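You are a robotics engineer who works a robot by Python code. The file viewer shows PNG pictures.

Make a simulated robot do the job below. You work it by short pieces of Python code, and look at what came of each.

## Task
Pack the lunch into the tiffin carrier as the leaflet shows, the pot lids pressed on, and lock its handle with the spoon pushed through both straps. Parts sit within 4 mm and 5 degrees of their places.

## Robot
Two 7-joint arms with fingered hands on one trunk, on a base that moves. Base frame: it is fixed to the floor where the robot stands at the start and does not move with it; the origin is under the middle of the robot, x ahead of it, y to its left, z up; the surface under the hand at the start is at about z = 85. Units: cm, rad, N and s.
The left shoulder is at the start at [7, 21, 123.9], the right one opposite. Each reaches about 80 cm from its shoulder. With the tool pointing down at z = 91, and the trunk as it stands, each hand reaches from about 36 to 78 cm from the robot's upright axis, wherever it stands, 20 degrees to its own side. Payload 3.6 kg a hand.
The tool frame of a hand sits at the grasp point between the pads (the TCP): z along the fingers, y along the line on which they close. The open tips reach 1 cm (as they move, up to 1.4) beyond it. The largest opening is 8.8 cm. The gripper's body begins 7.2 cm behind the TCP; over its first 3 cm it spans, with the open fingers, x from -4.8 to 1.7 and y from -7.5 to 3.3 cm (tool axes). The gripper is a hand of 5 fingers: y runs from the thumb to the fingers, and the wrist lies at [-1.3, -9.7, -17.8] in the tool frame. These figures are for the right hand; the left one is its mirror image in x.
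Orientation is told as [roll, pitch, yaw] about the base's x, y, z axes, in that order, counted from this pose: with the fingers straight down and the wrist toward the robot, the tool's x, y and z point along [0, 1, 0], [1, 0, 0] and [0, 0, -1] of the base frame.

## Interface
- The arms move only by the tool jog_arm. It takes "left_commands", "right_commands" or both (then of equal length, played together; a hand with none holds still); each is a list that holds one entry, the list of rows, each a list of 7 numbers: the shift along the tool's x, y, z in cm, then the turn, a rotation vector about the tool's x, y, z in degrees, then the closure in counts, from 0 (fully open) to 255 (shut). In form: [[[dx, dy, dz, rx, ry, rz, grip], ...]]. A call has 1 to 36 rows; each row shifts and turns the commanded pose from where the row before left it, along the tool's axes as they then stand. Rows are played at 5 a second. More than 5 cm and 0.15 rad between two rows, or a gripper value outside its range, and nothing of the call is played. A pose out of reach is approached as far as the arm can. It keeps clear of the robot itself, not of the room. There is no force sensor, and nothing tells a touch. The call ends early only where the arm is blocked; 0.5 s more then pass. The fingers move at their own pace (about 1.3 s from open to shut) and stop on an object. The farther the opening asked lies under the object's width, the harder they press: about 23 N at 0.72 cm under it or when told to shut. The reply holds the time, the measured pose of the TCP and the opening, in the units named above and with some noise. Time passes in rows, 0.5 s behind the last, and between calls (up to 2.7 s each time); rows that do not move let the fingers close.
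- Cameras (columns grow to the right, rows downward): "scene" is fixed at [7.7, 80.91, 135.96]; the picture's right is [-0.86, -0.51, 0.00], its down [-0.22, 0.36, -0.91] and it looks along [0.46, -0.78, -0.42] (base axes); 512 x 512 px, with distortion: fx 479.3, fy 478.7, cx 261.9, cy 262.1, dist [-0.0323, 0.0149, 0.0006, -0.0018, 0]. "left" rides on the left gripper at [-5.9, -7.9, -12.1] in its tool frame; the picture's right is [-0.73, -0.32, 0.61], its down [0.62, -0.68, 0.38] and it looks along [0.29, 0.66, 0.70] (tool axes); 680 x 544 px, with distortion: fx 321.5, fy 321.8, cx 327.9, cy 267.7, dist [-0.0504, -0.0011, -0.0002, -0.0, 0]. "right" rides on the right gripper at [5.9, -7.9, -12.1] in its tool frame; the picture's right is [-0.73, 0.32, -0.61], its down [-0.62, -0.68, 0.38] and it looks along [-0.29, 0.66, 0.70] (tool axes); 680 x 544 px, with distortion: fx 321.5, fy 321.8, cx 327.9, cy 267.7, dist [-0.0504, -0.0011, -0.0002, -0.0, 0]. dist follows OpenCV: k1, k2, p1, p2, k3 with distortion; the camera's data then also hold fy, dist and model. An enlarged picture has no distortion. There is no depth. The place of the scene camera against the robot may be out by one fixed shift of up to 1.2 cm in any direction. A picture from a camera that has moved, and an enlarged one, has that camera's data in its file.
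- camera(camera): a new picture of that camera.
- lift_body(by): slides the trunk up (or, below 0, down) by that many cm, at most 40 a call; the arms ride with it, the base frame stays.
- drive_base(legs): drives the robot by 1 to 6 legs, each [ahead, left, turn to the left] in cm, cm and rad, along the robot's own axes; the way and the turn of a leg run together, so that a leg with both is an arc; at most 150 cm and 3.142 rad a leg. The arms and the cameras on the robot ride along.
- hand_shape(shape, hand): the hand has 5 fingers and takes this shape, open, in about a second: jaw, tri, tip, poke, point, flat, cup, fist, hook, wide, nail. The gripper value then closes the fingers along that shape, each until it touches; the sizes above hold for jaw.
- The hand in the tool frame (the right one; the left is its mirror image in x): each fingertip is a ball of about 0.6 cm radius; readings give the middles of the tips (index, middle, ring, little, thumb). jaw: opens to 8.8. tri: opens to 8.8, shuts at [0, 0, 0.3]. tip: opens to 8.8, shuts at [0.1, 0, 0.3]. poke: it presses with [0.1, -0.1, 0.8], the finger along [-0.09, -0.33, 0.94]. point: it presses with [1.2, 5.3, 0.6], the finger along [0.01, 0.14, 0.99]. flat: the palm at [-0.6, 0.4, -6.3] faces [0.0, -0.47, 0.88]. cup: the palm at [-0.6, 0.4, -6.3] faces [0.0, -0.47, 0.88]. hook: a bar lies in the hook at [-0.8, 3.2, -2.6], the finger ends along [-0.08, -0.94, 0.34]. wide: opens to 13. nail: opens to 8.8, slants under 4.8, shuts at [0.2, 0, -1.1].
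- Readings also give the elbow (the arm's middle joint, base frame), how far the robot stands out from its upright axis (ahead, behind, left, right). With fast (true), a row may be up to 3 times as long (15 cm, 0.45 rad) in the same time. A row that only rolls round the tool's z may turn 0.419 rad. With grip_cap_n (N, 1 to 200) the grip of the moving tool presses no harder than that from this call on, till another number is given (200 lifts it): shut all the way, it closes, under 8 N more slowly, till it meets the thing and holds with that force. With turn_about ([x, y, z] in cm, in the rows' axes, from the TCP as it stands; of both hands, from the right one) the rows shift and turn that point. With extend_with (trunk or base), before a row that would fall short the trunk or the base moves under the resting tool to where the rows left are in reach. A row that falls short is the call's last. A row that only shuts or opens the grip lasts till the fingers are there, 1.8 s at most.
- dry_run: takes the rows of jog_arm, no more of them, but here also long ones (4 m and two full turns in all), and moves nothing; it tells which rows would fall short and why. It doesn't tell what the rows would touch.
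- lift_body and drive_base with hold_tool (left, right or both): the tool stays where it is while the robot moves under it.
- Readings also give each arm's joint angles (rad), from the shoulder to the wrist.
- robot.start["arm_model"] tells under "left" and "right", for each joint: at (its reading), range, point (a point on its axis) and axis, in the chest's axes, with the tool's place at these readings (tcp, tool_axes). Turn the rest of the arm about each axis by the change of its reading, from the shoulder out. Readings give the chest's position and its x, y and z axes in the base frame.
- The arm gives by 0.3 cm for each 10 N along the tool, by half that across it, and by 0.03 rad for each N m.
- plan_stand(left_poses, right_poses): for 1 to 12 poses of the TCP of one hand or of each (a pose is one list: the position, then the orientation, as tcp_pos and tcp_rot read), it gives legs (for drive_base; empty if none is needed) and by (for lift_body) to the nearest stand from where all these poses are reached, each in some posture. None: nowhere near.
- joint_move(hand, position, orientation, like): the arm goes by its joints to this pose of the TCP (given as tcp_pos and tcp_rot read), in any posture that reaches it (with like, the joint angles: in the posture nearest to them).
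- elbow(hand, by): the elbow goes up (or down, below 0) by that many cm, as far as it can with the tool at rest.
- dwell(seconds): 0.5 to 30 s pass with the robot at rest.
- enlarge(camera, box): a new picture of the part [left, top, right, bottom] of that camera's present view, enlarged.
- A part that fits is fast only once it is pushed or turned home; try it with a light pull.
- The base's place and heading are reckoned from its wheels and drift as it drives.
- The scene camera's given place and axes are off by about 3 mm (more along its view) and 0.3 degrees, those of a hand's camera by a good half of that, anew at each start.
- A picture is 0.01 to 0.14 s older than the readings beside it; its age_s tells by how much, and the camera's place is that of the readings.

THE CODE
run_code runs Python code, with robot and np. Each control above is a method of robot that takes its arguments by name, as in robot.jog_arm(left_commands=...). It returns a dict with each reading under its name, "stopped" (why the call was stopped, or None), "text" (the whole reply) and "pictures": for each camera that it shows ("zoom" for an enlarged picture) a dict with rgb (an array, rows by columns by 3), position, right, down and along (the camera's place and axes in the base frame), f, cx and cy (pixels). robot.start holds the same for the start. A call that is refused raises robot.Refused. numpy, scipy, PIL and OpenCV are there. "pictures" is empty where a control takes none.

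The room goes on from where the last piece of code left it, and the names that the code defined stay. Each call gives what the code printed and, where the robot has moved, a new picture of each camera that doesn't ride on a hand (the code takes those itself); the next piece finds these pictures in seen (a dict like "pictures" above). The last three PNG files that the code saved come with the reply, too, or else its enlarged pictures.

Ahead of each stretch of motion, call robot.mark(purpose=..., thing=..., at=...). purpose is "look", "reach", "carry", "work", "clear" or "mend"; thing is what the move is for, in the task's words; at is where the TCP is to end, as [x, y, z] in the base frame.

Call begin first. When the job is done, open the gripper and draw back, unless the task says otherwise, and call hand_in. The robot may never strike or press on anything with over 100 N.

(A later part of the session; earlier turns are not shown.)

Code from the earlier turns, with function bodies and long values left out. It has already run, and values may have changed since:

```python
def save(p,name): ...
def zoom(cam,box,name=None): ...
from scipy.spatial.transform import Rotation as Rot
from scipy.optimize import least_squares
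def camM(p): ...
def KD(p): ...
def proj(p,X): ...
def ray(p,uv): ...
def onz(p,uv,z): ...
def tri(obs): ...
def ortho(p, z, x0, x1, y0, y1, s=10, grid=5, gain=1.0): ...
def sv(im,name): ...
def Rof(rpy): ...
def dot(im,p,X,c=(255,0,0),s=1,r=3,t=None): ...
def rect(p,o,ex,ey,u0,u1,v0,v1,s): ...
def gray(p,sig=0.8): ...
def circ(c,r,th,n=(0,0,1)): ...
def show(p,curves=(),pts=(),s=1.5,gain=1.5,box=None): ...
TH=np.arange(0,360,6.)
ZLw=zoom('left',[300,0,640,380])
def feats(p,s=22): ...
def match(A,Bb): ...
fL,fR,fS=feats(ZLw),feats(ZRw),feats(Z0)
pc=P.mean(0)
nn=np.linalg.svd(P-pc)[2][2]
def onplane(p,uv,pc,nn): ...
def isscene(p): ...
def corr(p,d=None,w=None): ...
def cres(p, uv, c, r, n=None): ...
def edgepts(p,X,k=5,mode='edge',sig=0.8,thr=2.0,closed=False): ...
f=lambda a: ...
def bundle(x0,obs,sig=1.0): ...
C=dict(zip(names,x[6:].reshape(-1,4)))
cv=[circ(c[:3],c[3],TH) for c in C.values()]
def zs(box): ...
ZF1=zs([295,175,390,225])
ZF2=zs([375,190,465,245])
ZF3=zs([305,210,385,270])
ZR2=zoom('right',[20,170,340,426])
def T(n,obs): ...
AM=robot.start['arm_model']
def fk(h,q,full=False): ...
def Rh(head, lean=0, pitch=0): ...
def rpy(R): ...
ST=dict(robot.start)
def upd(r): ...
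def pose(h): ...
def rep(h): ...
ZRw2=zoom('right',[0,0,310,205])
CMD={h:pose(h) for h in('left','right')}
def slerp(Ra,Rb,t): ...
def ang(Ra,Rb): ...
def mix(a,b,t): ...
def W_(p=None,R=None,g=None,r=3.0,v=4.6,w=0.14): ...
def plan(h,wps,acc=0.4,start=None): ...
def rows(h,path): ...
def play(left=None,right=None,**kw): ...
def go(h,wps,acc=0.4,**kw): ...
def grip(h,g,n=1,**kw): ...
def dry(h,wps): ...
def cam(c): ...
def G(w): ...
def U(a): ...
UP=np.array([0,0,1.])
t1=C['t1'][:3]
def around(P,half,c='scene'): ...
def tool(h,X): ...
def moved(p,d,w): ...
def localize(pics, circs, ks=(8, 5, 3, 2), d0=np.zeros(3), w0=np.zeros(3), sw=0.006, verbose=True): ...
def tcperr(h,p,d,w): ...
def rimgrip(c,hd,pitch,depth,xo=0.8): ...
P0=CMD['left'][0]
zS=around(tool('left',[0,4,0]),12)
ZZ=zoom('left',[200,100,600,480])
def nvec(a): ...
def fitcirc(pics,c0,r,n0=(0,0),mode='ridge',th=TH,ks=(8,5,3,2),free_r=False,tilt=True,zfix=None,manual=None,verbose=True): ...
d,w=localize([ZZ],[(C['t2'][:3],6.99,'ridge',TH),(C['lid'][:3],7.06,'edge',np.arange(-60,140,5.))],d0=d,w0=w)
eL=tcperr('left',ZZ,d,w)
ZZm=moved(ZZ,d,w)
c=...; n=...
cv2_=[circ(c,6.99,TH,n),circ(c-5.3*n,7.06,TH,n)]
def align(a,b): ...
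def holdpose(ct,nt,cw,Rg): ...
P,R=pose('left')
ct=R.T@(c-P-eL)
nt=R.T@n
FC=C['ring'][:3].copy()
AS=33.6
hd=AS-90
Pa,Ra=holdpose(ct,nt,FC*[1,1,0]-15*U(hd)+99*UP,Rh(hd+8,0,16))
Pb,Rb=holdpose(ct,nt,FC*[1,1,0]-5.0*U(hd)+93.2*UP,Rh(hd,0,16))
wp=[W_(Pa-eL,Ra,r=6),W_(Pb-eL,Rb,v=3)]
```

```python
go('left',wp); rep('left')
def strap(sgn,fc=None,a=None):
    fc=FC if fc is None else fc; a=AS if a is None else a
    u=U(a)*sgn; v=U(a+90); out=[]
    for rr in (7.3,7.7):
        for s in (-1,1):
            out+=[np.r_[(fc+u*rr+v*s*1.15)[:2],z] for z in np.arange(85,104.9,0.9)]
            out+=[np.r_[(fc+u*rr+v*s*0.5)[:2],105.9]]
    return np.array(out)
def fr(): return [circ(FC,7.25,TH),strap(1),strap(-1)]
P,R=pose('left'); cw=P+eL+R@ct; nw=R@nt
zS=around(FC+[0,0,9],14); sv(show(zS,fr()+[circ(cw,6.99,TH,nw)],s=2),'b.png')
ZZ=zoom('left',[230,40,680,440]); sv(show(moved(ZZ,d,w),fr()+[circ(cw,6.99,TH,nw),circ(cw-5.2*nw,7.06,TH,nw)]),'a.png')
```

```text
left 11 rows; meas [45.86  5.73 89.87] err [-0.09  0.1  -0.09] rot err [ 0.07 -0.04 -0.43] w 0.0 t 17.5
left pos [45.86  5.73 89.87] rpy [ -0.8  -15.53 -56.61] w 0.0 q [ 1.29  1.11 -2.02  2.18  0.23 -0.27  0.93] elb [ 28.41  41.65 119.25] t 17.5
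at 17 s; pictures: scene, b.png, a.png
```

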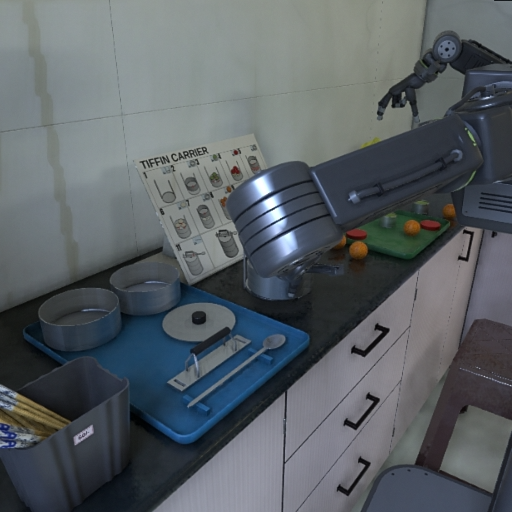

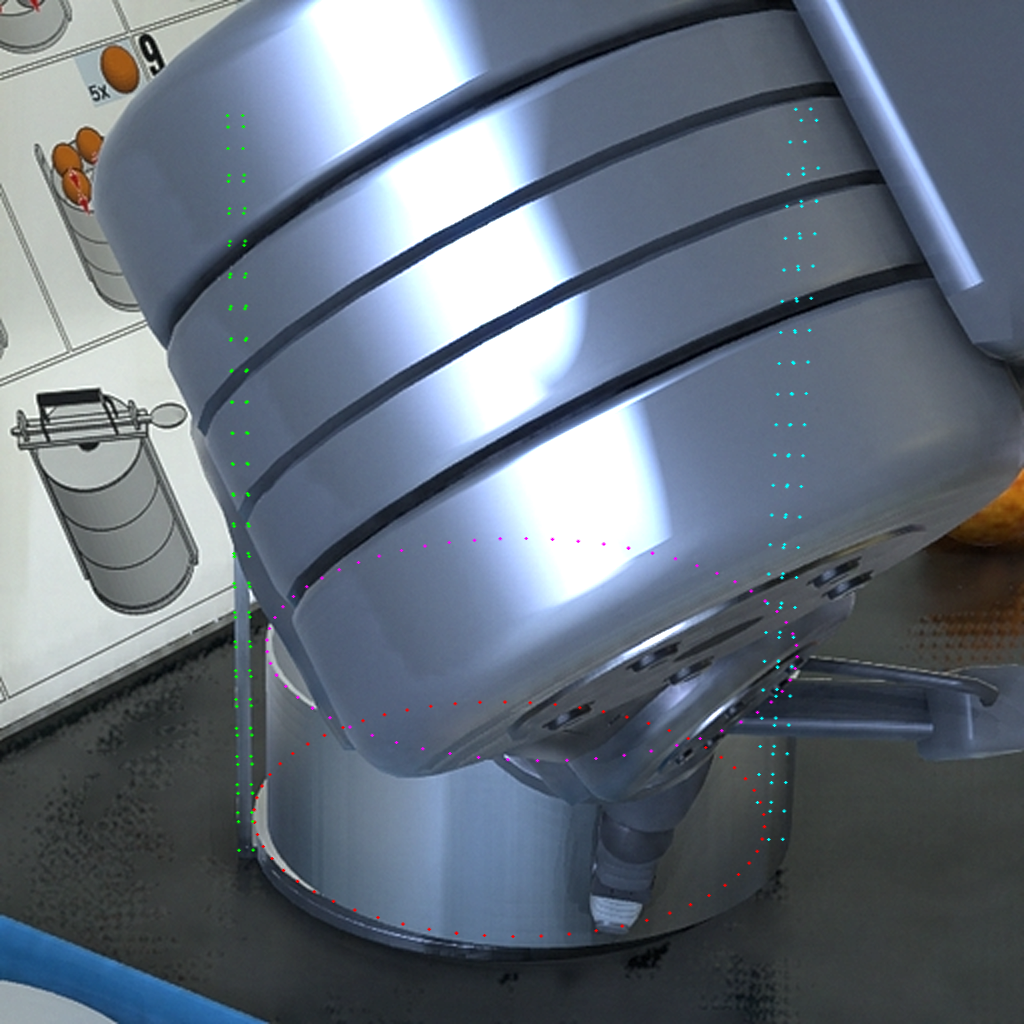

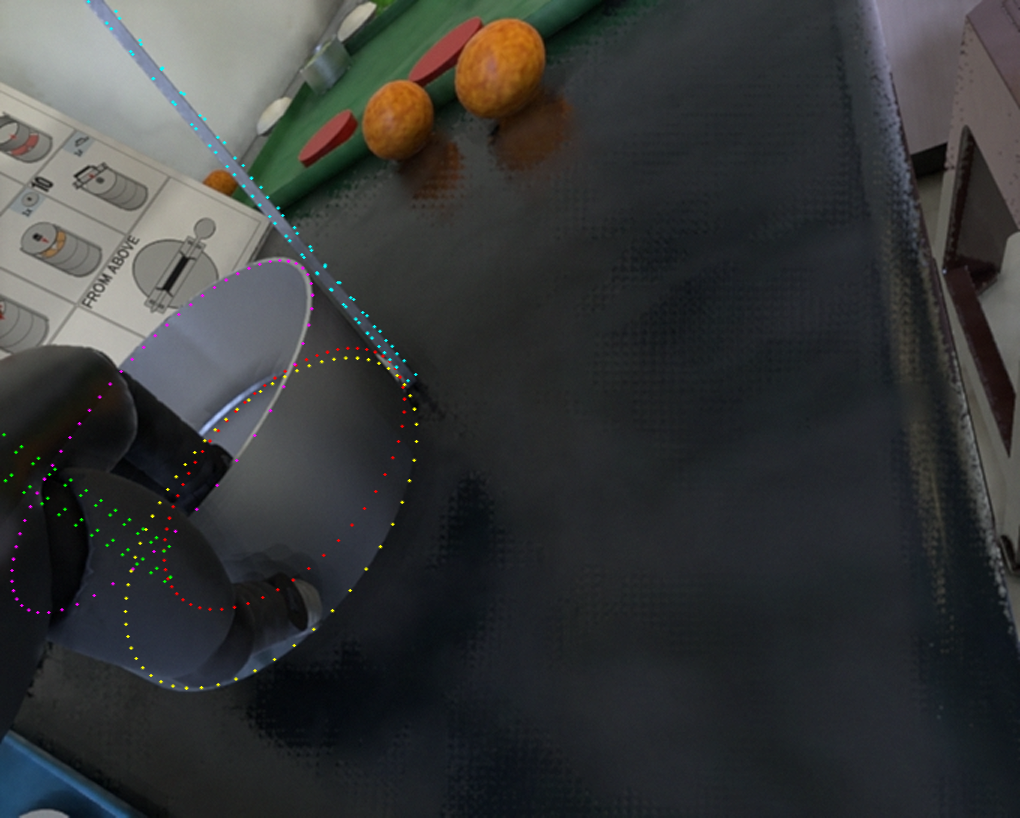

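```python
def leafmatch(z):
    m=match(fL,feats(z)); return onplane(ZLw,m[0],pc,nn),m[1]
def lres(p,e,A,B):
    a,b=proj(p,np.array([A,B])); t=(b-a)/np.linalg.norm(b-a); return (e-a)@np.array([t[1],-t[0]])
def sphere_sil(p,c,r,th=TH):
    v=np.array(c)-p['position']; D=np.linalg.norm(v); v=v/D
    return np.array(c)-v*r*r/D, r*np.sqrt(1-r*r/D/D), -v
def sres(p,e,c,r):
    v=np.array(c)-p['position']; D=np.linalg.norm(v); d=ray(p,e)
    return (np.arccos(np.clip(d@v/D,-1,1))-np.arcsin(r/D))*p['f']
orange=lambda pr: pr[:,0]-pr[:,2]
def fitball(pics,c0,r=2.25,ks=(10,5,3),free_r=True,zfix=None):
    x=np.r_[c0,r].astype(float)
    for k in ks:
        ob=[]
        for p in pics:
            cc,rr,n=sphere_sil(p,x[:3],x[3]); e=edgepts(p,circ(cc,rr,TH,n),k,orange,sig=1.0,thr=3)
            if len(e)>3: ob.append((p,e))
        s=least_squares(lambda x:np.concatenate([[(x[3]-r)/(1 if free_r else 1e-3),0 if zfix is None else (x[2]-zfix)/1e-2]]+[sres(p,e,x[:3],x[3])/(0.2*k) for p,e in ob]),x,loss='soft_l1'); x=s.x
    print('ball',x,[len(e) for _,e in ob],'med %.2f'%np.median(np.abs(s.fun))); return x
BA=fitball([ZR2,ZF3],[43.33,-26.66,86.85]); BB=fitball([ZR2,ZF3],[50.54,-30.05,86.87])
ZA=zoom('left',[225,70,365,200]); ZB_=zoom('left',[370,40,490,130]); ZC=zoom('left',[250,30,450,240])
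X,uv=leafmatch(ZA); print(len(X)); pm=moved(ZA,d,w); dd=ray(pm,uv); v=X-pm['position']; print('leaf miss',(v-dd*(v*dd).sum(1)[:,None]).mean(0))
fitball([moved(ZB_,d,w)],BA[:3],BA[3],free_r=False); fitball([moved(ZB_,d,w)],BB[:3],BB[3],free_r=False)
zS2=zs([238,250,323,310]); 
sv(show(zS2,fr()+[circ(cw,6.99,TH,nw),circ(cw-5.2*nw,7.06,TH,nw)],s=2),'b.png')
sv(show(moved(ZC,d,w),fr()+[circ(cw,6.99,TH,nw),circ(cw-5.2*nw,7.06,TH,nw)]),'a.png')
```

```text
ball [ 43.32 -26.73  86.86   2.28] [34, 60] med 0.68
ball [ 50.52 -30.11  86.89   2.28] [60, 60] med 1.05
97
leaf miss [-0.   -0.02  0.08]
ball [ 43.18 -26.26  87.01   2.28] [38] med 0.54
ball [ 50.3  -29.63  87.02   2.28] [49] med 0.34
at 17 s; pictures: b.png, a.png
```

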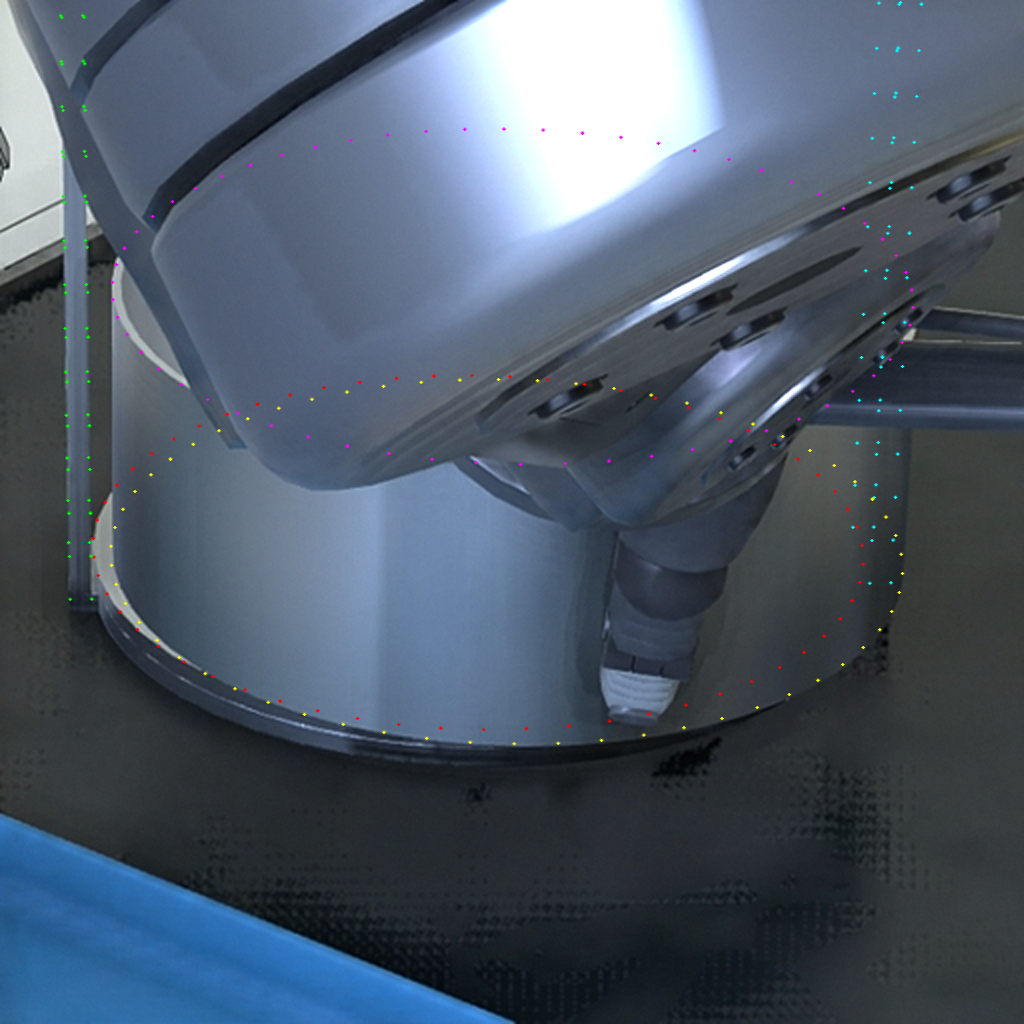

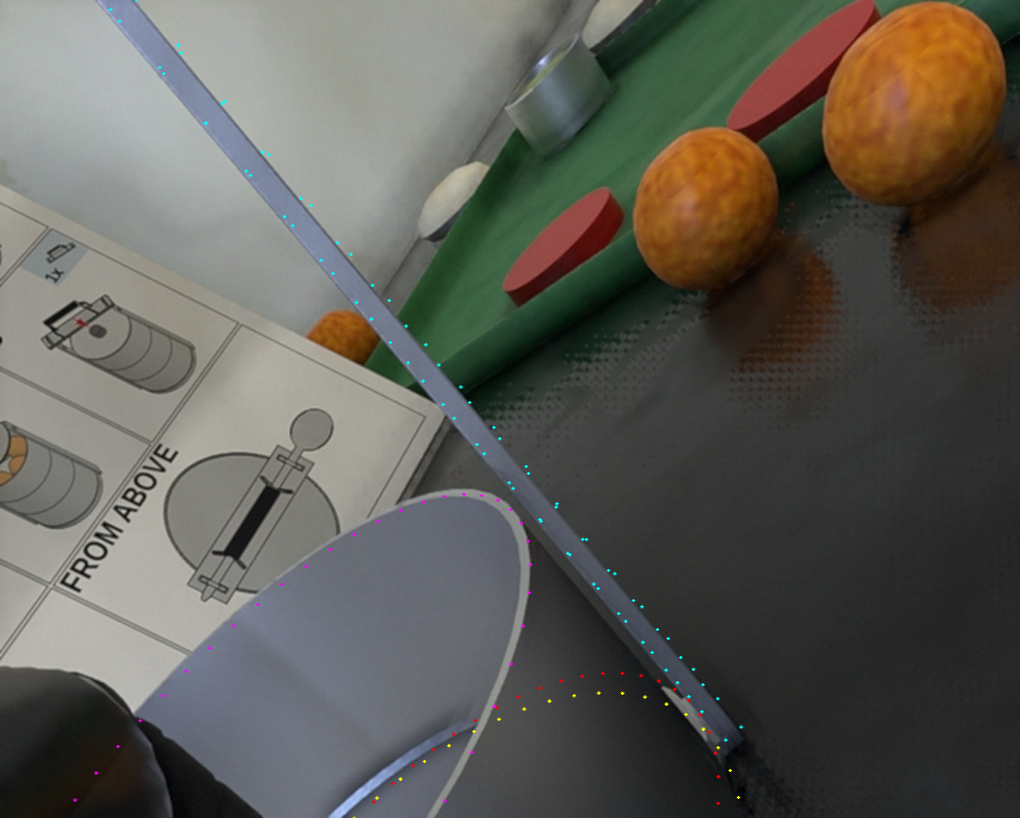

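```python
P,R=pose('left'); cw=P+eL+R@ct; print(cw,np.degrees((R@nt)[:2]))
dv=FC-cw; dv[2]=0; P0=CMD['left'][0]
go('left',[W_(P0+dv-0.5*UP,v=1.8,r=1),W_(P0+dv+(91.45-cw[2])*UP,v=1.0)])
def look_tier():
    global cw,nw,zS2,ZC
    P,R=pose('left'); cw=P+eL+R@ct; nw=R@nt; print(cw,np.degrees(nw[:2]))
    cc=fr()+[circ(cw,6.99,TH,nw),circ(cw-5.2*nw,7.06,TH,nw)]
    zS2=around(cw-2*UP,9); sv(show(zS2,cc,s=2),'b.png')
    ZC=zoom('left',[250,140,480,400]); sv(show(moved(ZC,d,w),cc),'a.png')
look_tier()
```

```text
[50.65  1.38 93.11] [-0.04 -0.07]
left 5 rows; meas [48.85  1.46 88.29] err [ 0.01  0.06 -0.  ] rot err [ 0.07 -0.04 -0.43] w 0.0 t 19.1
[53.64 -2.89 91.53] [-0.04 -0.07]
at 19 s; pictures: scene, b.png, a.png
```

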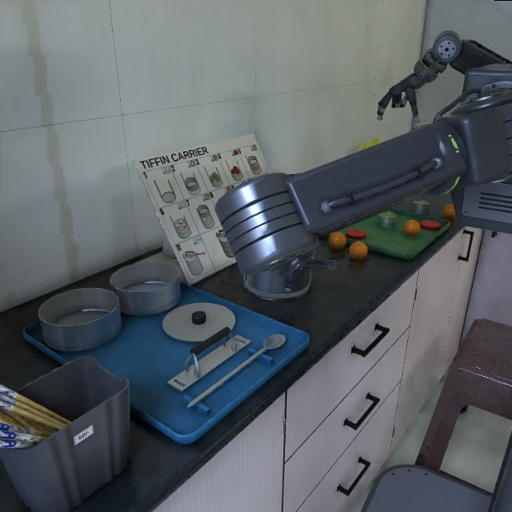

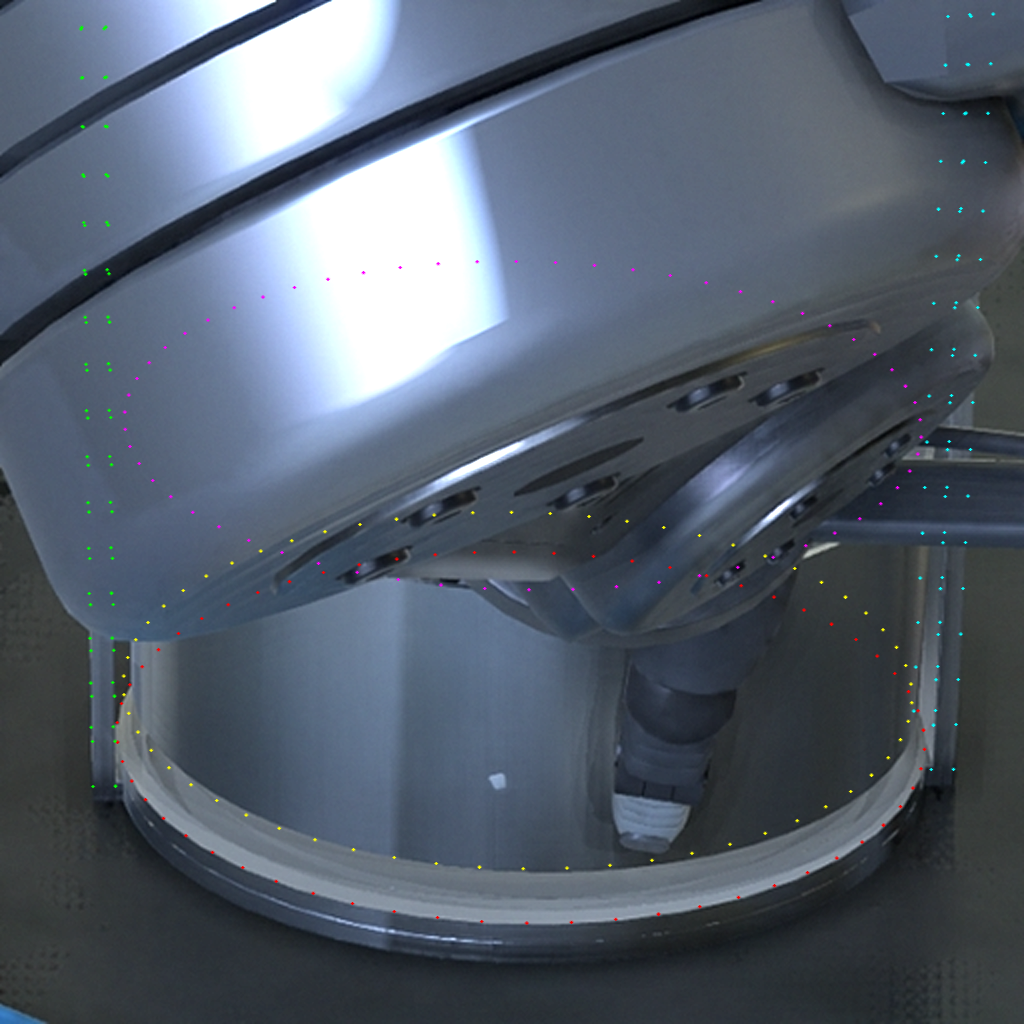

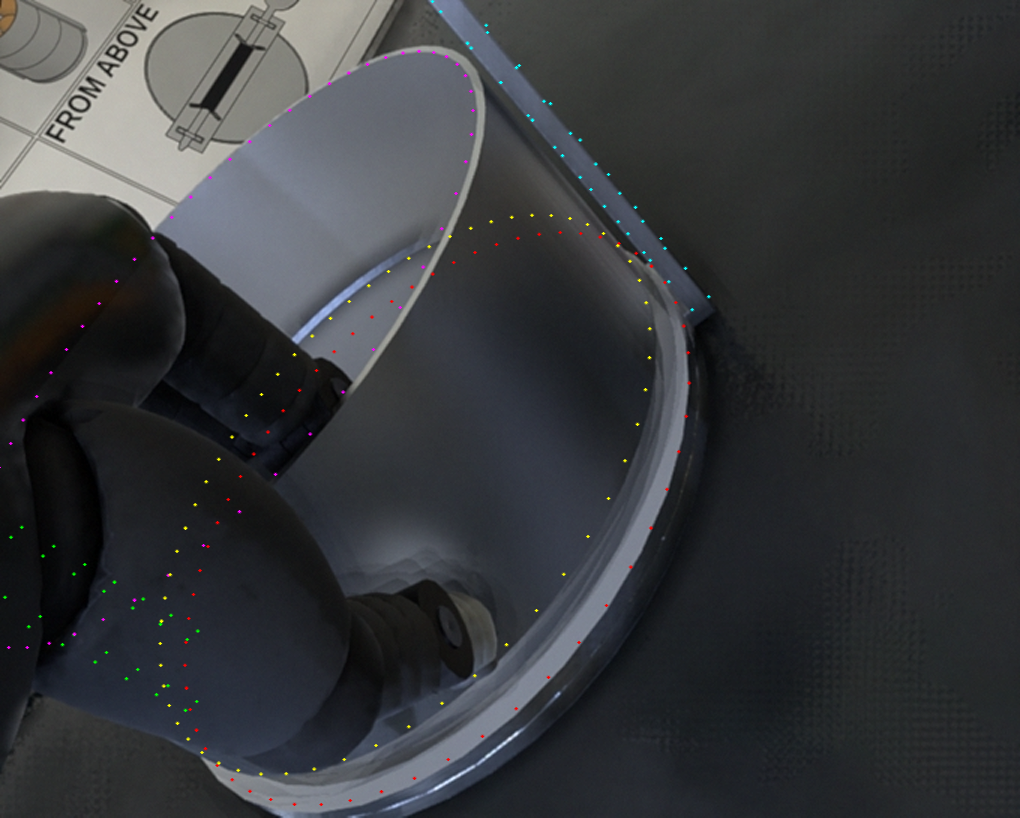

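```python
P0=CMD['left'][0]
go('left',[W_(P0+[0.02,0.03,-1.0],v=0.5)])
look_tier()
```

```text
left 3 rows; meas [48.83  1.39 87.52] err [-0.03 -0.04  0.23] rot err [-0.02 -0.11 -0.43] w 0.0 t 20.1
[53.61 -2.95 90.78] [-0.11  0.02]
at 20 s; pictures: scene, b.png, a.png
```

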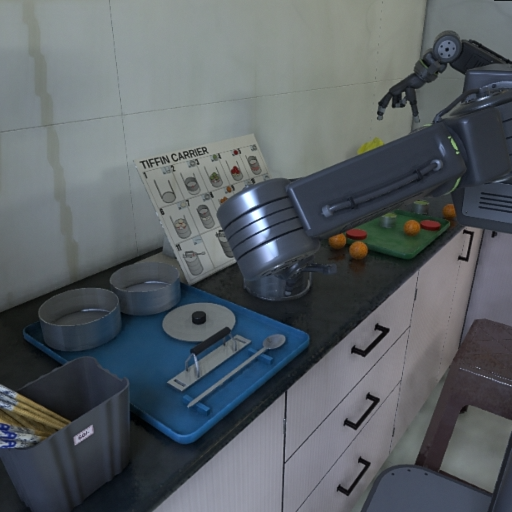

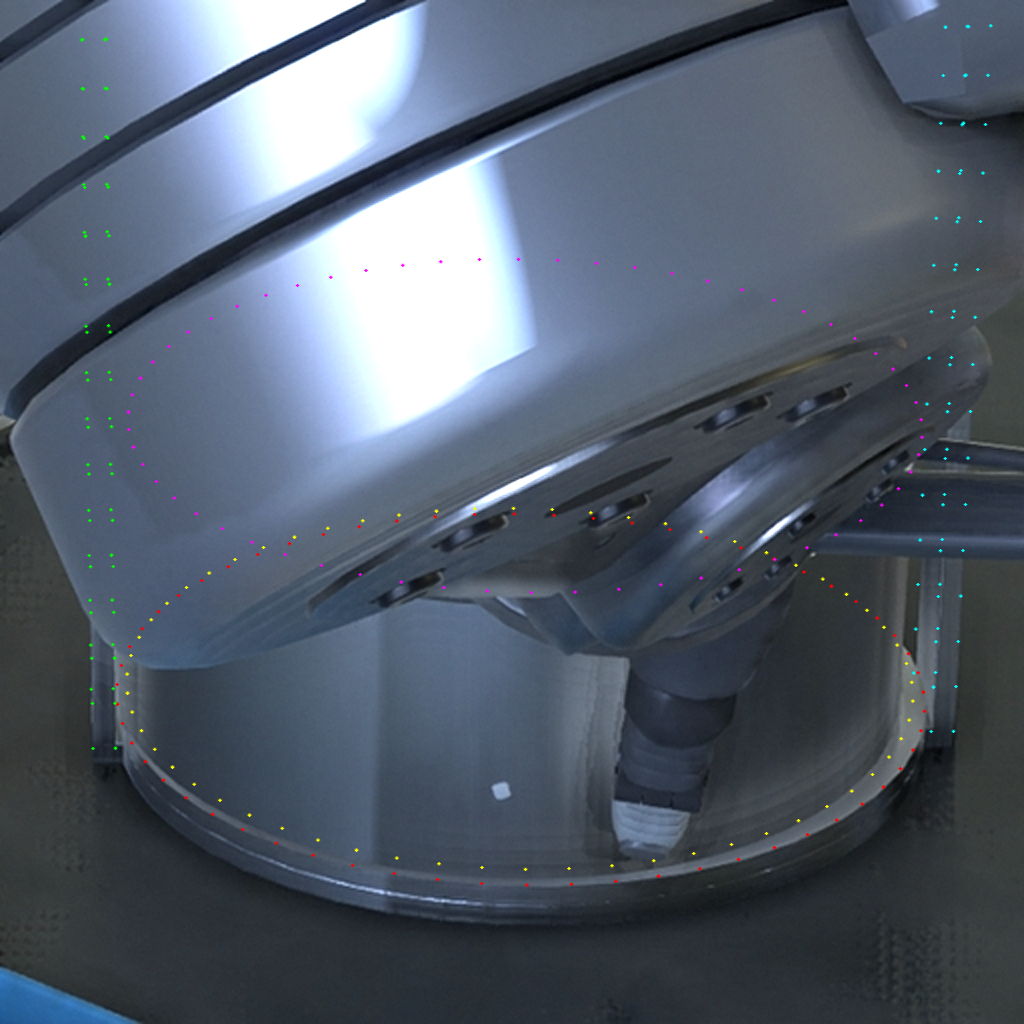

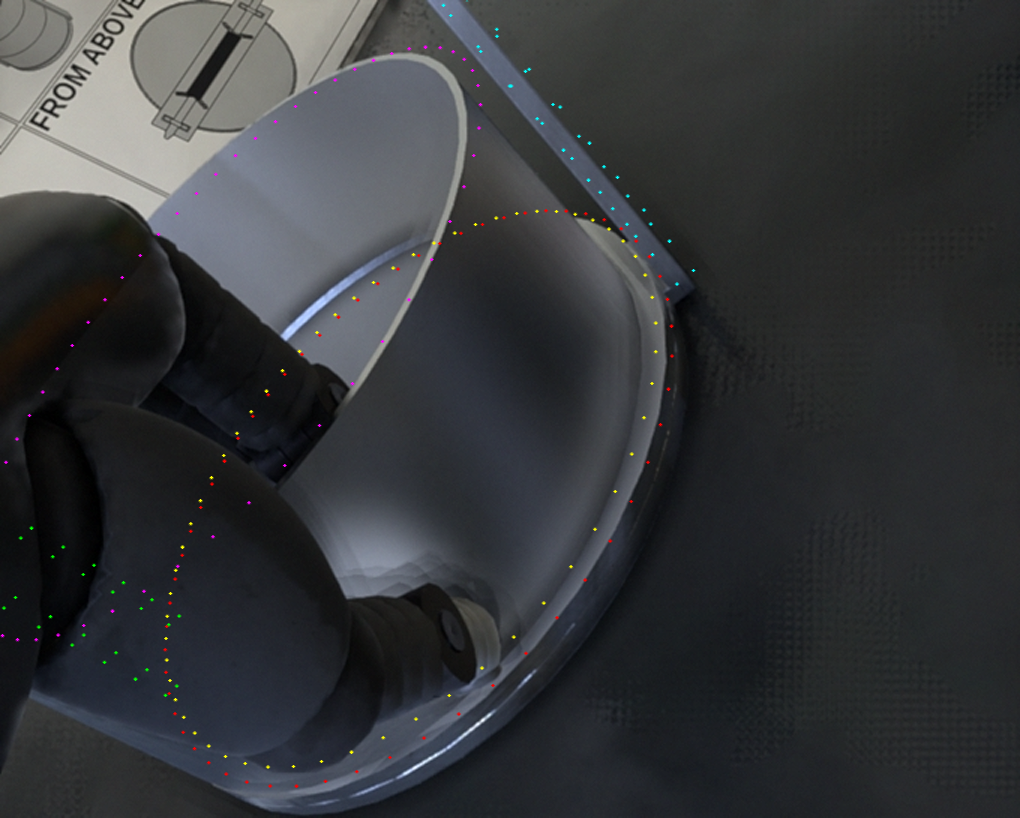

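```python
robot.mark(purpose='clear',thing='first tier',at=[50,24,104])
P0,R0_=CMD['left']
play(left=[(P0+0.15*UP,R0_,G(2.0))]*2)
go('left',[W_(P0+6.5*UP-0.3*U(hd),v=2.2,r=2),W_([47,12,102],Rh(-35,0,12),r=6),W_([56,22,104],Rh(0,0,10))])
rep('left')
zS2=around(FC+2.5*UP,9); ZC=cam('left')
cc=fr()+[circ(FC+5.25*UP,6.99,TH),circ(FC,7.06,TH)]
sv(show(zS2,cc,s=2),'b.png'); sv(show(moved(ZC,d,w),cc),'a.png')
```

```text
left 2 rows; meas [48.84  1.32 87.48] err [-0.02 -0.11  0.04] rot err [-0.11 -0.29 -0.28] w 1.34 t 21.1
left 12 rows; meas [ 56.1   22.03 103.85] err [ 0.1   0.03 -0.15] rot err [-0.34  0.09 -0.06] w 2.1 t 24.1
left pos [ 56.1   22.03 103.85] rpy [-0.34 -9.91  0.  ] w 2.1 q [ 1.67  1.33 -1.85  2.24  0.71 -0.99  1.21] elb [ 23.5   44.53 124.52] t 24.1
at 24 s; pictures: scene, b.png, a.png
```

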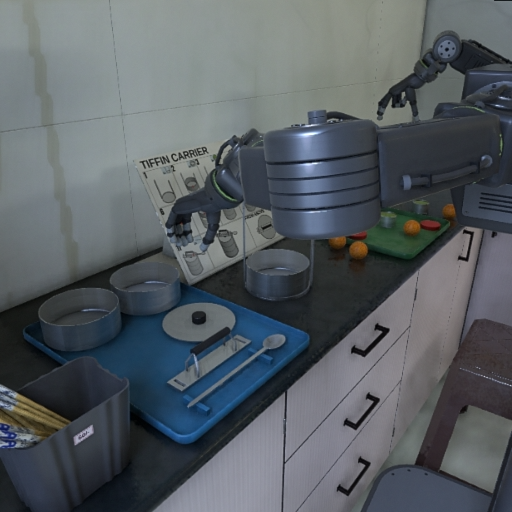

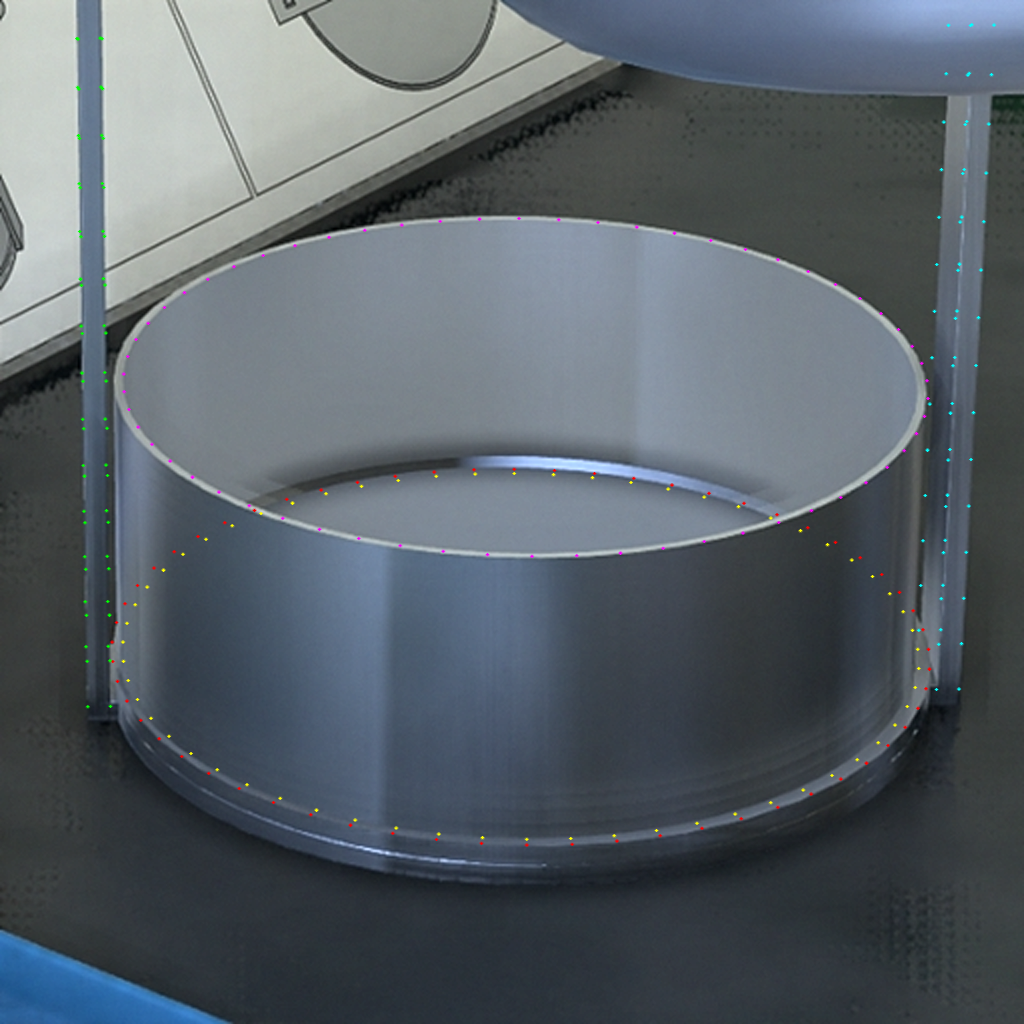

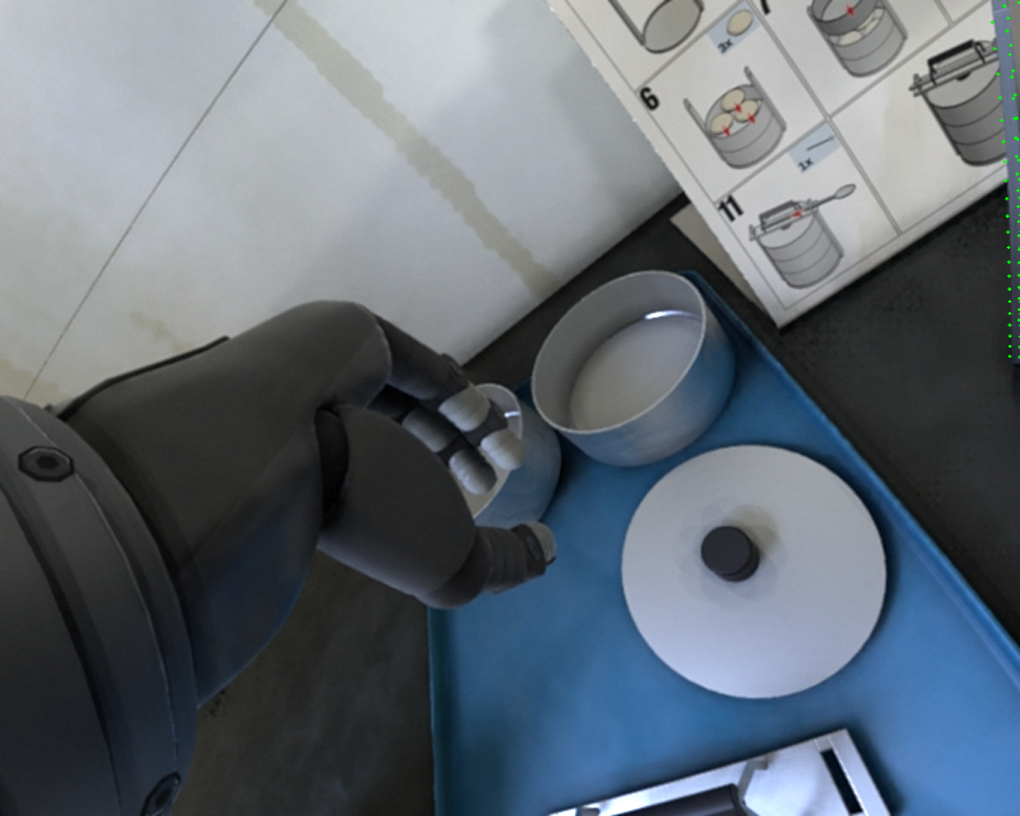

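```python
T1,_,_=fitcirc([zS2],FC+5.25*UP,6.99,ks=(4,2),zfix=90.7)
ZR4=zoom('right',[60,190,380,450]); ZR5=zoom('right',[110,340,370,544])
X,uv=leafmatch(zoom('right',[0,0,310,205])); z=ZRw2; m=match(fL,feats(z))
def leaferr(z,X,uv):
    s=least_squares(lambda x:np.r_[x/0.5,(proj(moved(z,x,np.zeros(3)),X)-uv).ravel()/np.sqrt(len(X)/30)],np.zeros(3),loss='soft_l1'); return s.x
dR=leaferr(z,onplane(ZLw,m[0],pc,nn),m[1]); print('right cam offset',dR)
ZR4m,ZR5m=moved(ZR4,dR,np.zeros(3)),moved(ZR5,dR,np.zeros(3))
red=lambda pr: pr[:,0]-pr[:,1]
POT=[fitcirc([ZF2,ZR4m,ZR5m],[44.19,-53.2,88.5],2.5,ks=(5,3,2),free_r=True,tilt=False),fitcirc([ZF2,ZR5m],[39.07,-72.09,88.1],2.5,ks=(5,3,2),free_r=True,tilt=False),fitcirc([ZF1,ZR4m],[66.45,-63.6,88.4],2.5,ks=(5,3,2),free_r=True,tilt=False)]
LID=[fitcirc([ZF3,ZR4m],c,2.95,mode='edge',ks=(4,2.5,2),free_r=True,tilt=False) for c in ([60.6,-41.41,86.32],[48.75,-39.7,86.36])]+[fitcirc([ZF2,ZR5m],[32.58,-58.28,86.3],2.95,mode='edge',ks=(4,2.5,2),free_r=True,tilt=False)]
cc=[circ(c,r,TH[::2]) for c,n,r in POT]+[circ(c-3.3*UP,r+.06,TH[::2]) for c,n,r in POT]+[circ(c,r,TH[::2]) for c,n,r in LID]+[circ(c-1.2*UP,r,TH[::2]) for c,n,r in LID]
sv(show(ZR4m,cc),'a.png'); sv(np.hstack([show(ZF1,cc,s=1.2),show(ZF2,cc,s=1.2)]),'b.png')
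def place(a,r=3.7): return T1*[1,1,0]+r*U(a)
p1=POT[0][0]
for a,h,l,pt in ((AS+30,-26,-6,0),(AS-90,49,0,3),(AS+150,94,-6,0)):
    dry('right',[W_(p1+4*UP,Rh(10,l,pt)),W_(p1-0.5*UP,r=0),W_([50,-30,108],r=8),W_(place(a)+108*UP,Rh(h,l,pt)),W_(place(a)+88.2*UP)])
```

```text
circle [53.63 -2.81 90.7 ] tilt deg [-0.02 -0.06] r 6.990 n [60] med 0.10
right cam offset [ 0.18 -0.3   0.02]
circle [ 44.43 -53.36  88.51] tilt deg [ 0. -0.] r 2.551 n [38, 60, 60] med 0.44
circle [ 39.3  -72.27  88.06] tilt deg [ 0. -0.] r 2.554 n [37, 60] med 0.54
circle [ 66.46 -63.44  88.6 ] tilt deg [ 0. -0.] r 2.515 n [50, 60] med 0.59
circle [ 60.65 -41.55  86.3 ] tilt deg [-0.  0.] r 2.919 n [53, 32] med 0.58
circle [ 48.71 -39.87  86.26] tilt deg [-0.  0.] r 2.918 n [60, 27] med 0.39
circle [ 32.45 -58.37  86.27] tilt deg [-0.  0.] r 2.928 n [60, 9] med 0.37
27 x 1 right hand would fall short: row 19, 20, 21, 22, 23, 24, 25, 26, 27 (row 19: joint 1, 2 at its end (1 is at the shoulder); short by 1.8 cm and 0.035 rad; another posture of the arm reaches the last pose; with extend_with the robot looks for a place from which the rows are in reach)
right fingertips at the last pose, as now bent (base frame): [[60.0, -1.1, 88.0], [59.5, -2.4, 87.8], [53.6, -1.6, 92.5], [53.2, -2.5, 93.0], [50.8, 2.6, 88.0]]
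25 x 1 every row is in reach
right fingertips at the last pose, as now bent (base frame): [[58.4, -1.8, 88.2], [59.5, -2.7, 88.1], [56.8, -8.0, 92.7], [57.4, -8.6, 93.3], [52.5, -9.8, 87.8]]
30 x 1 right hand would fall short: row 24, 25, 26, 27, 28, 29 (row 24: joint 1, 2 at its end (1 is at the shoulder); short by 1.9 cm and 0.087 rad; another posture of the arm reaches the last pose; with extend_with the robot looks for a place from which the rows are in reach)
right fingertips at the last pose, as now bent (base frame): [[48.9, 1.7, 88.0], [50.3, 1.9, 87.7], [52.5, -3.5, 92.5], [53.5, -3.5, 93.0], [50.3, -8.1, 88.0]]
at 24 s; pictures: scene, a.png, b.png
```

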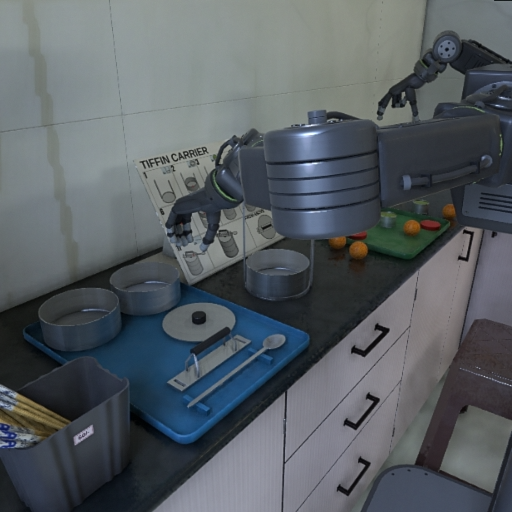

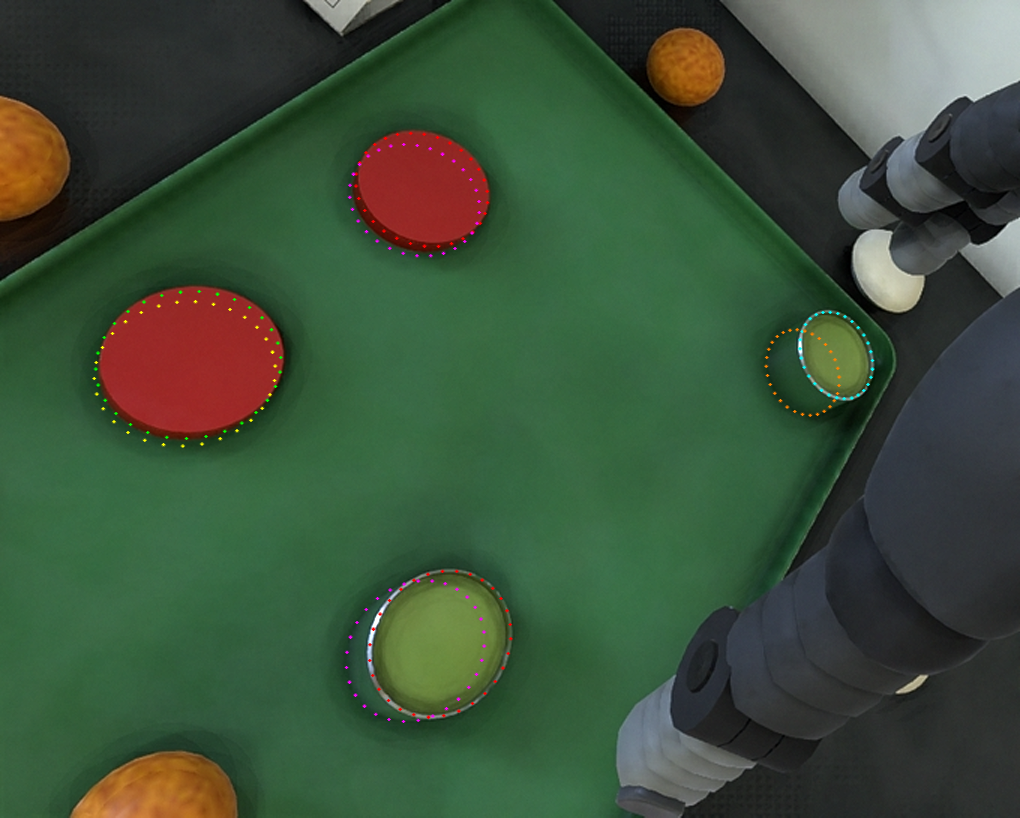

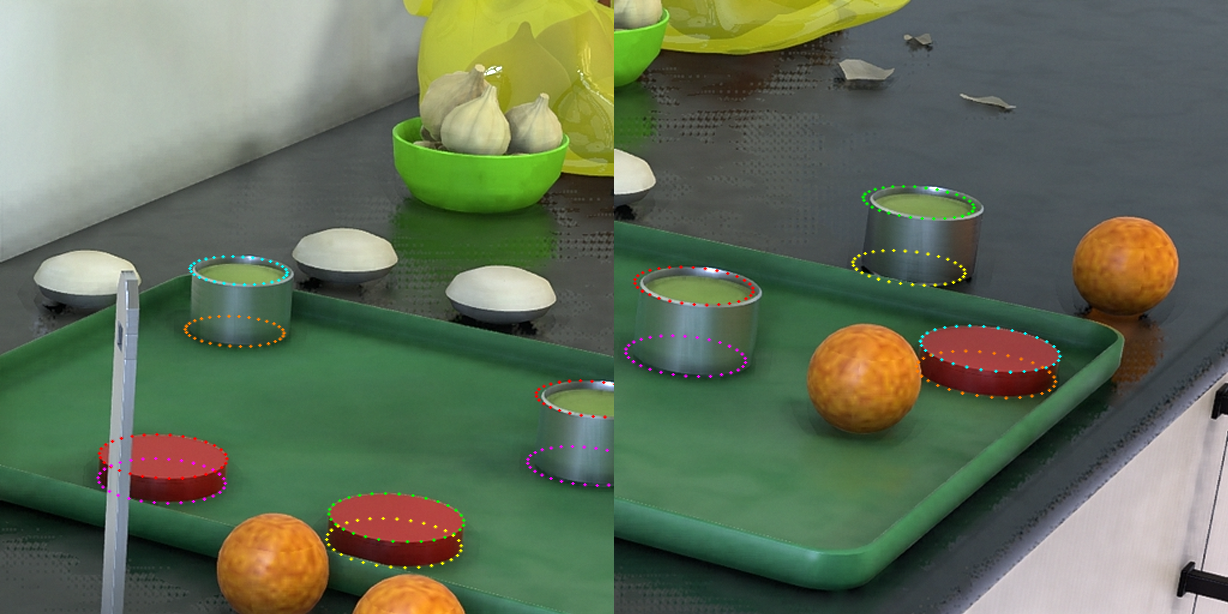

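```python
def chest(): return np.array(ST['chest position']),np.array(ST['chest axes']).T
def fkw(h,q,dz=0):
    c,A=chest(); P,R,pts,axs=fk(h,q,True); c=c+[0,0,dz]
    return c+A@P,A@R,c+pts@A.T,axs@A.T
def fkfast(h):
    m=AM[h]; P=np.array(m['point']); A=np.array(m['axis']); A/=np.linalg.norm(A,axis=1)[:,None]; at=np.array(m['at']); tcp=np.array(m['tcp']); TA=np.array(m['tool_axes']).T
    Ks=[np.array([[0,-a[2],a[1]],[a[2],0,-a[0]],[-a[1],a[0],0]]) for a in A]; K2=[k@k for k in Ks]
    def F(q):
        R=np.eye(3); t=np.zeros(3); pts=np.zeros((7,3)); axs=np.zeros((7,3))
        for i in range(7):
            pts[i]=R@P[i]+t; axs[i]=R@A[i]; a=q[i]-at[i]; Ri=np.eye(3)+np.sin(a)*Ks[i]+(1-np.cos(a))*K2[i]
            t=t+R@(P[i]-Ri@P[i]); R=R@Ri
        return R@tcp+t,R@TA,pts,axs
    return F
FK={h:fkfast(h) for h in AM}; RNG=np.array(AM['right']['range'])
def ik(h,P,R,q0,dz=0,dxy=(0,0),it=60):
    c,A=chest(); c=c+[dxy[0],dxy[1],dz]; Pt=A.T@(P-c); Rt=A.T@R; q=np.array(q0,float)
    for _ in range(it):
        p,r,pts,axs=FK[h](q); e=np.r_[(Pt-p)/30,Rot.from_matrix(Rt@r.T).as_rotvec()]
        if np.linalg.norm(e)<2e-4: break
        J=np.vstack([np.cross(axs,p-pts).T/30,axs.T]); dq=J.T@np.linalg.solve(J@J.T+1e-3*np.eye(6),e)
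        q=np.clip(q+dq*min(1,0.4/np.abs(dq).max()),RNG[:,0],RNG[:,1])
    return q,np.linalg.norm(e)*30,c+pts@A.T
rs=np.random.default_rng(0)
def postures(h,P,R,n=60,dz=0,dxy=(0,0),branch=True):
    out=[]
    for _ in range(n):
        q0=rs.uniform(RNG[:,0],RNG[:,1])*.7
        if branch: q0[0]=rs.uniform(0.3,2.6); q0[1]=rs.uniform(0,1.3); q0[2]=rs.uniform(0,2.3)*(1 if h=='right' else -1)
        q,e,pts=ik(h,P,R,q0,dz,dxy)
        if e<0.05 and (not branch or (q[0]>0 and q[1]<1.9)): out.append((np.min(np.minimum(q-RNG[:,0],RNG[:,1]-q)),q,pts))
    return sorted(out,key=lambda o:o[2][3][2])
def showp(name,o):
    print(name,len(o))
    for m,q,pts in o[::max(1,len(o)//7)]: print('   margin %.2f'%m,q,'elbow',pts[3])
showp('pick1',postures('right',p1+4*UP,Rh(10,-6)))
showp('B',postures('right',place(AS+30)+88.2*UP,Rh(-26,-6)))
showp('B high',postures('right',place(AS+30)+107*UP,Rh(-26,-6)))
showp('A',postures('right',place(AS-90)+88.2*UP,Rh(49,0,3)))
showp('C',postures('right',place(AS+150)+88.2*UP,Rh(94,-6)))
showp('C high',postures('right',place(AS+150)+97*UP,Rh(94,-6)))
```

```text
pick1 25
   margin 0.00 [ 1.74  0.23  2.18  1.84 -1.11 -1.41 -2.35] elbow [ 42.73 -36.09 127.9 ]
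   margin 0.00 [ 1.74  0.23  2.18  1.84 -1.11 -1.41 -2.35] elbow [ 42.73 -36.09 127.9 ]
   margin 0.01 [1.75 0.24 2.18 1.84 2.02 1.4  0.79] elbow [ 42.64 -36.27 128.15]
   margin 0.00 [2.97 1.22 2.43 1.84 0.16 0.16 1.6 ] elbow [ 17.24 -56.19 132.91]
   margin 0.04 [ 2.92  1.2   2.45  1.84 -2.82 -0.16 -1.69] elbow [ 17.76 -56.   133.3 ]
   margin 0.20 [2.02 0.46 2.37 1.84 1.81 1.07 0.66] elbow [ 38.43 -42.09 134.37]
   margin 0.13 [2.15 0.58 2.43 1.84 1.71 0.9  0.62] elbow [ 35.48 -45.02 136.24]
   margin 0.02 [2.49 0.91 2.54 1.84 1.37 0.47 0.64] elbow [ 26.06 -51.98 137.11]
   margin 0.04 [2.37 0.8  2.52 1.84 1.51 0.61 0.61] elbow [ 29.35 -49.87 137.48]
B 0
B high 0
A 11
   margin 0.03 [ 0.25 -0.05 -0.34  1.76  0.36 -1.38 -0.45] elbow [ 23.8  -24.31  95.68]
   margin 0.00 [ 0.22 -0.13 -0.27  1.76 -2.84  1.41  2.6 ] elbow [ 23.05 -22.    95.71]
   margin 0.05 [ 0.27  0.01 -0.39  1.76  0.4  -1.36 -0.39] elbow [ 24.41 -25.92  95.81]
   margin 0.09 [ 0.31  0.09 -0.48  1.76  0.45 -1.32 -0.3 ] elbow [ 25.45 -28.35  96.26]
   margin 0.08 [ 0.35  0.17 -0.56  1.76 -2.64  1.28  2.92] elbow [ 26.45 -30.35  96.89]
   margin 0.14 [ 0.36  0.18 -0.57  1.76  0.51 -1.27 -0.2 ] elbow [ 26.68 -30.78  97.05]
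   margin 0.14 [ 0.37  0.18 -0.58  1.76  0.51 -1.27 -0.2 ] elbow [ 26.72 -30.85  97.08]
   margin 0.00 [ 0.63  0.44 -0.98  1.76 -2.47  1.06 -3.  ] elbow [ 31.79 -37.69 102.35]
   margin 0.00 [ 0.63  0.44 -0.98  1.76 -2.47  1.06 -3.  ] elbow [ 31.79 -37.69 102.35]
   margin 0.40 [ 0.69  0.48 -1.06  1.76  0.7  -1.01  0.2 ] elbow [ 32.77 -38.56 103.65]
   margin 0.00 [ 1.74  0.27 -2.46  1.76 -2.86  0.35 -1.4 ] elbow [ 43.58 -33.05 127.45]
C 12
   margin 0.00 [ 0.62  0.26 -0.83  1.56 -1.99  1.41  2.38] elbow [ 32.81 -32.48 101.28]
   margin 0.00 [ 0.62  0.26 -0.83  1.56 -1.99  1.41  2.38] elbow [ 32.82 -32.48 101.28]
   margin 0.00 [ 0.62  0.26 -0.83  1.56  1.16 -1.41 -0.76] elbow [ 32.82 -32.48 101.28]
   margin 0.00 [ 0.62  0.26 -0.83  1.56  1.16 -1.41 -0.76] elbow [ 32.82 -32.48 101.28]
   margin 0.00 [ 0.62  0.26 -0.83  1.56  1.16 -1.41 -0.76] elbow [ 32.82 -32.48 101.28]
   margin 0.00 [ 0.62  0.26 -0.83  1.56  1.16 -1.41 -0.76] elbow [ 32.82 -32.48 101.28]
   margin 0.00 [ 0.62  0.26 -0.83  1.56  1.16 -1.41 -0.76] elbow [ 32.82 -32.48 101.28]
   margin 0.00 [ 0.62  0.26 -0.83  1.56  1.16 -1.41 -0.76] elbow [ 32.82 -32.48 101.28]
   margin 0.00 [ 0.62  0.26 -0.83  1.56 -1.99  1.41  2.38] elbow [ 32.82 -32.49 101.29]
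   margin 0.00 [ 0.62  0.26 -0.83  1.56 -1.99  1.41  2.38] elbow [ 32.82 -32.49 101.29]
   margin 0.01 [ 0.64  0.27 -0.85  1.56  1.17 -1.4  -0.76] elbow [ 33.02 -32.75 101.52]
   margin 0.08 [ 0.69  0.31 -0.94  1.56  1.23 -1.33 -0.73] elbow [ 33.99 -33.89 102.71]
C high 14
   margin 0.00 [ 0.86  0.36 -0.96  1.7   1.36 -1.41 -0.54] elbow [ 37.09 -35.24 106.66]
   margin 0.00 [ 0.86  0.36 -0.96  1.7   1.36 -1.41 -0.54] elbow [ 37.09 -35.24 106.66]
   margin 0.00 [ 0.86  0.36 -0.96  1.7  -1.78  1.41  2.6 ] elbow [ 37.09 -35.24 106.66]
   margin 0.00 [ 0.86  0.36 -0.96  1.7  -1.78  1.41  2.6 ] elbow [ 37.09 -35.24 106.66]
   margin 0.00 [ 0.86  0.36 -0.96  1.7  -1.78  1.41  2.6 ] elbow [ 37.09 -35.24 106.66]
   margin 0.12 [ 0.97  0.42 -1.11  1.7  -1.69  1.29  2.62] elbow [ 38.32 -36.82 109.32]
   margin 0.65 [ 1.53  0.47 -1.83  1.7   1.95 -0.77 -0.6 ] elbow [ 42.12 -38.12 122.64]
at 24 s; pictures: none, as the robot has not moved
```

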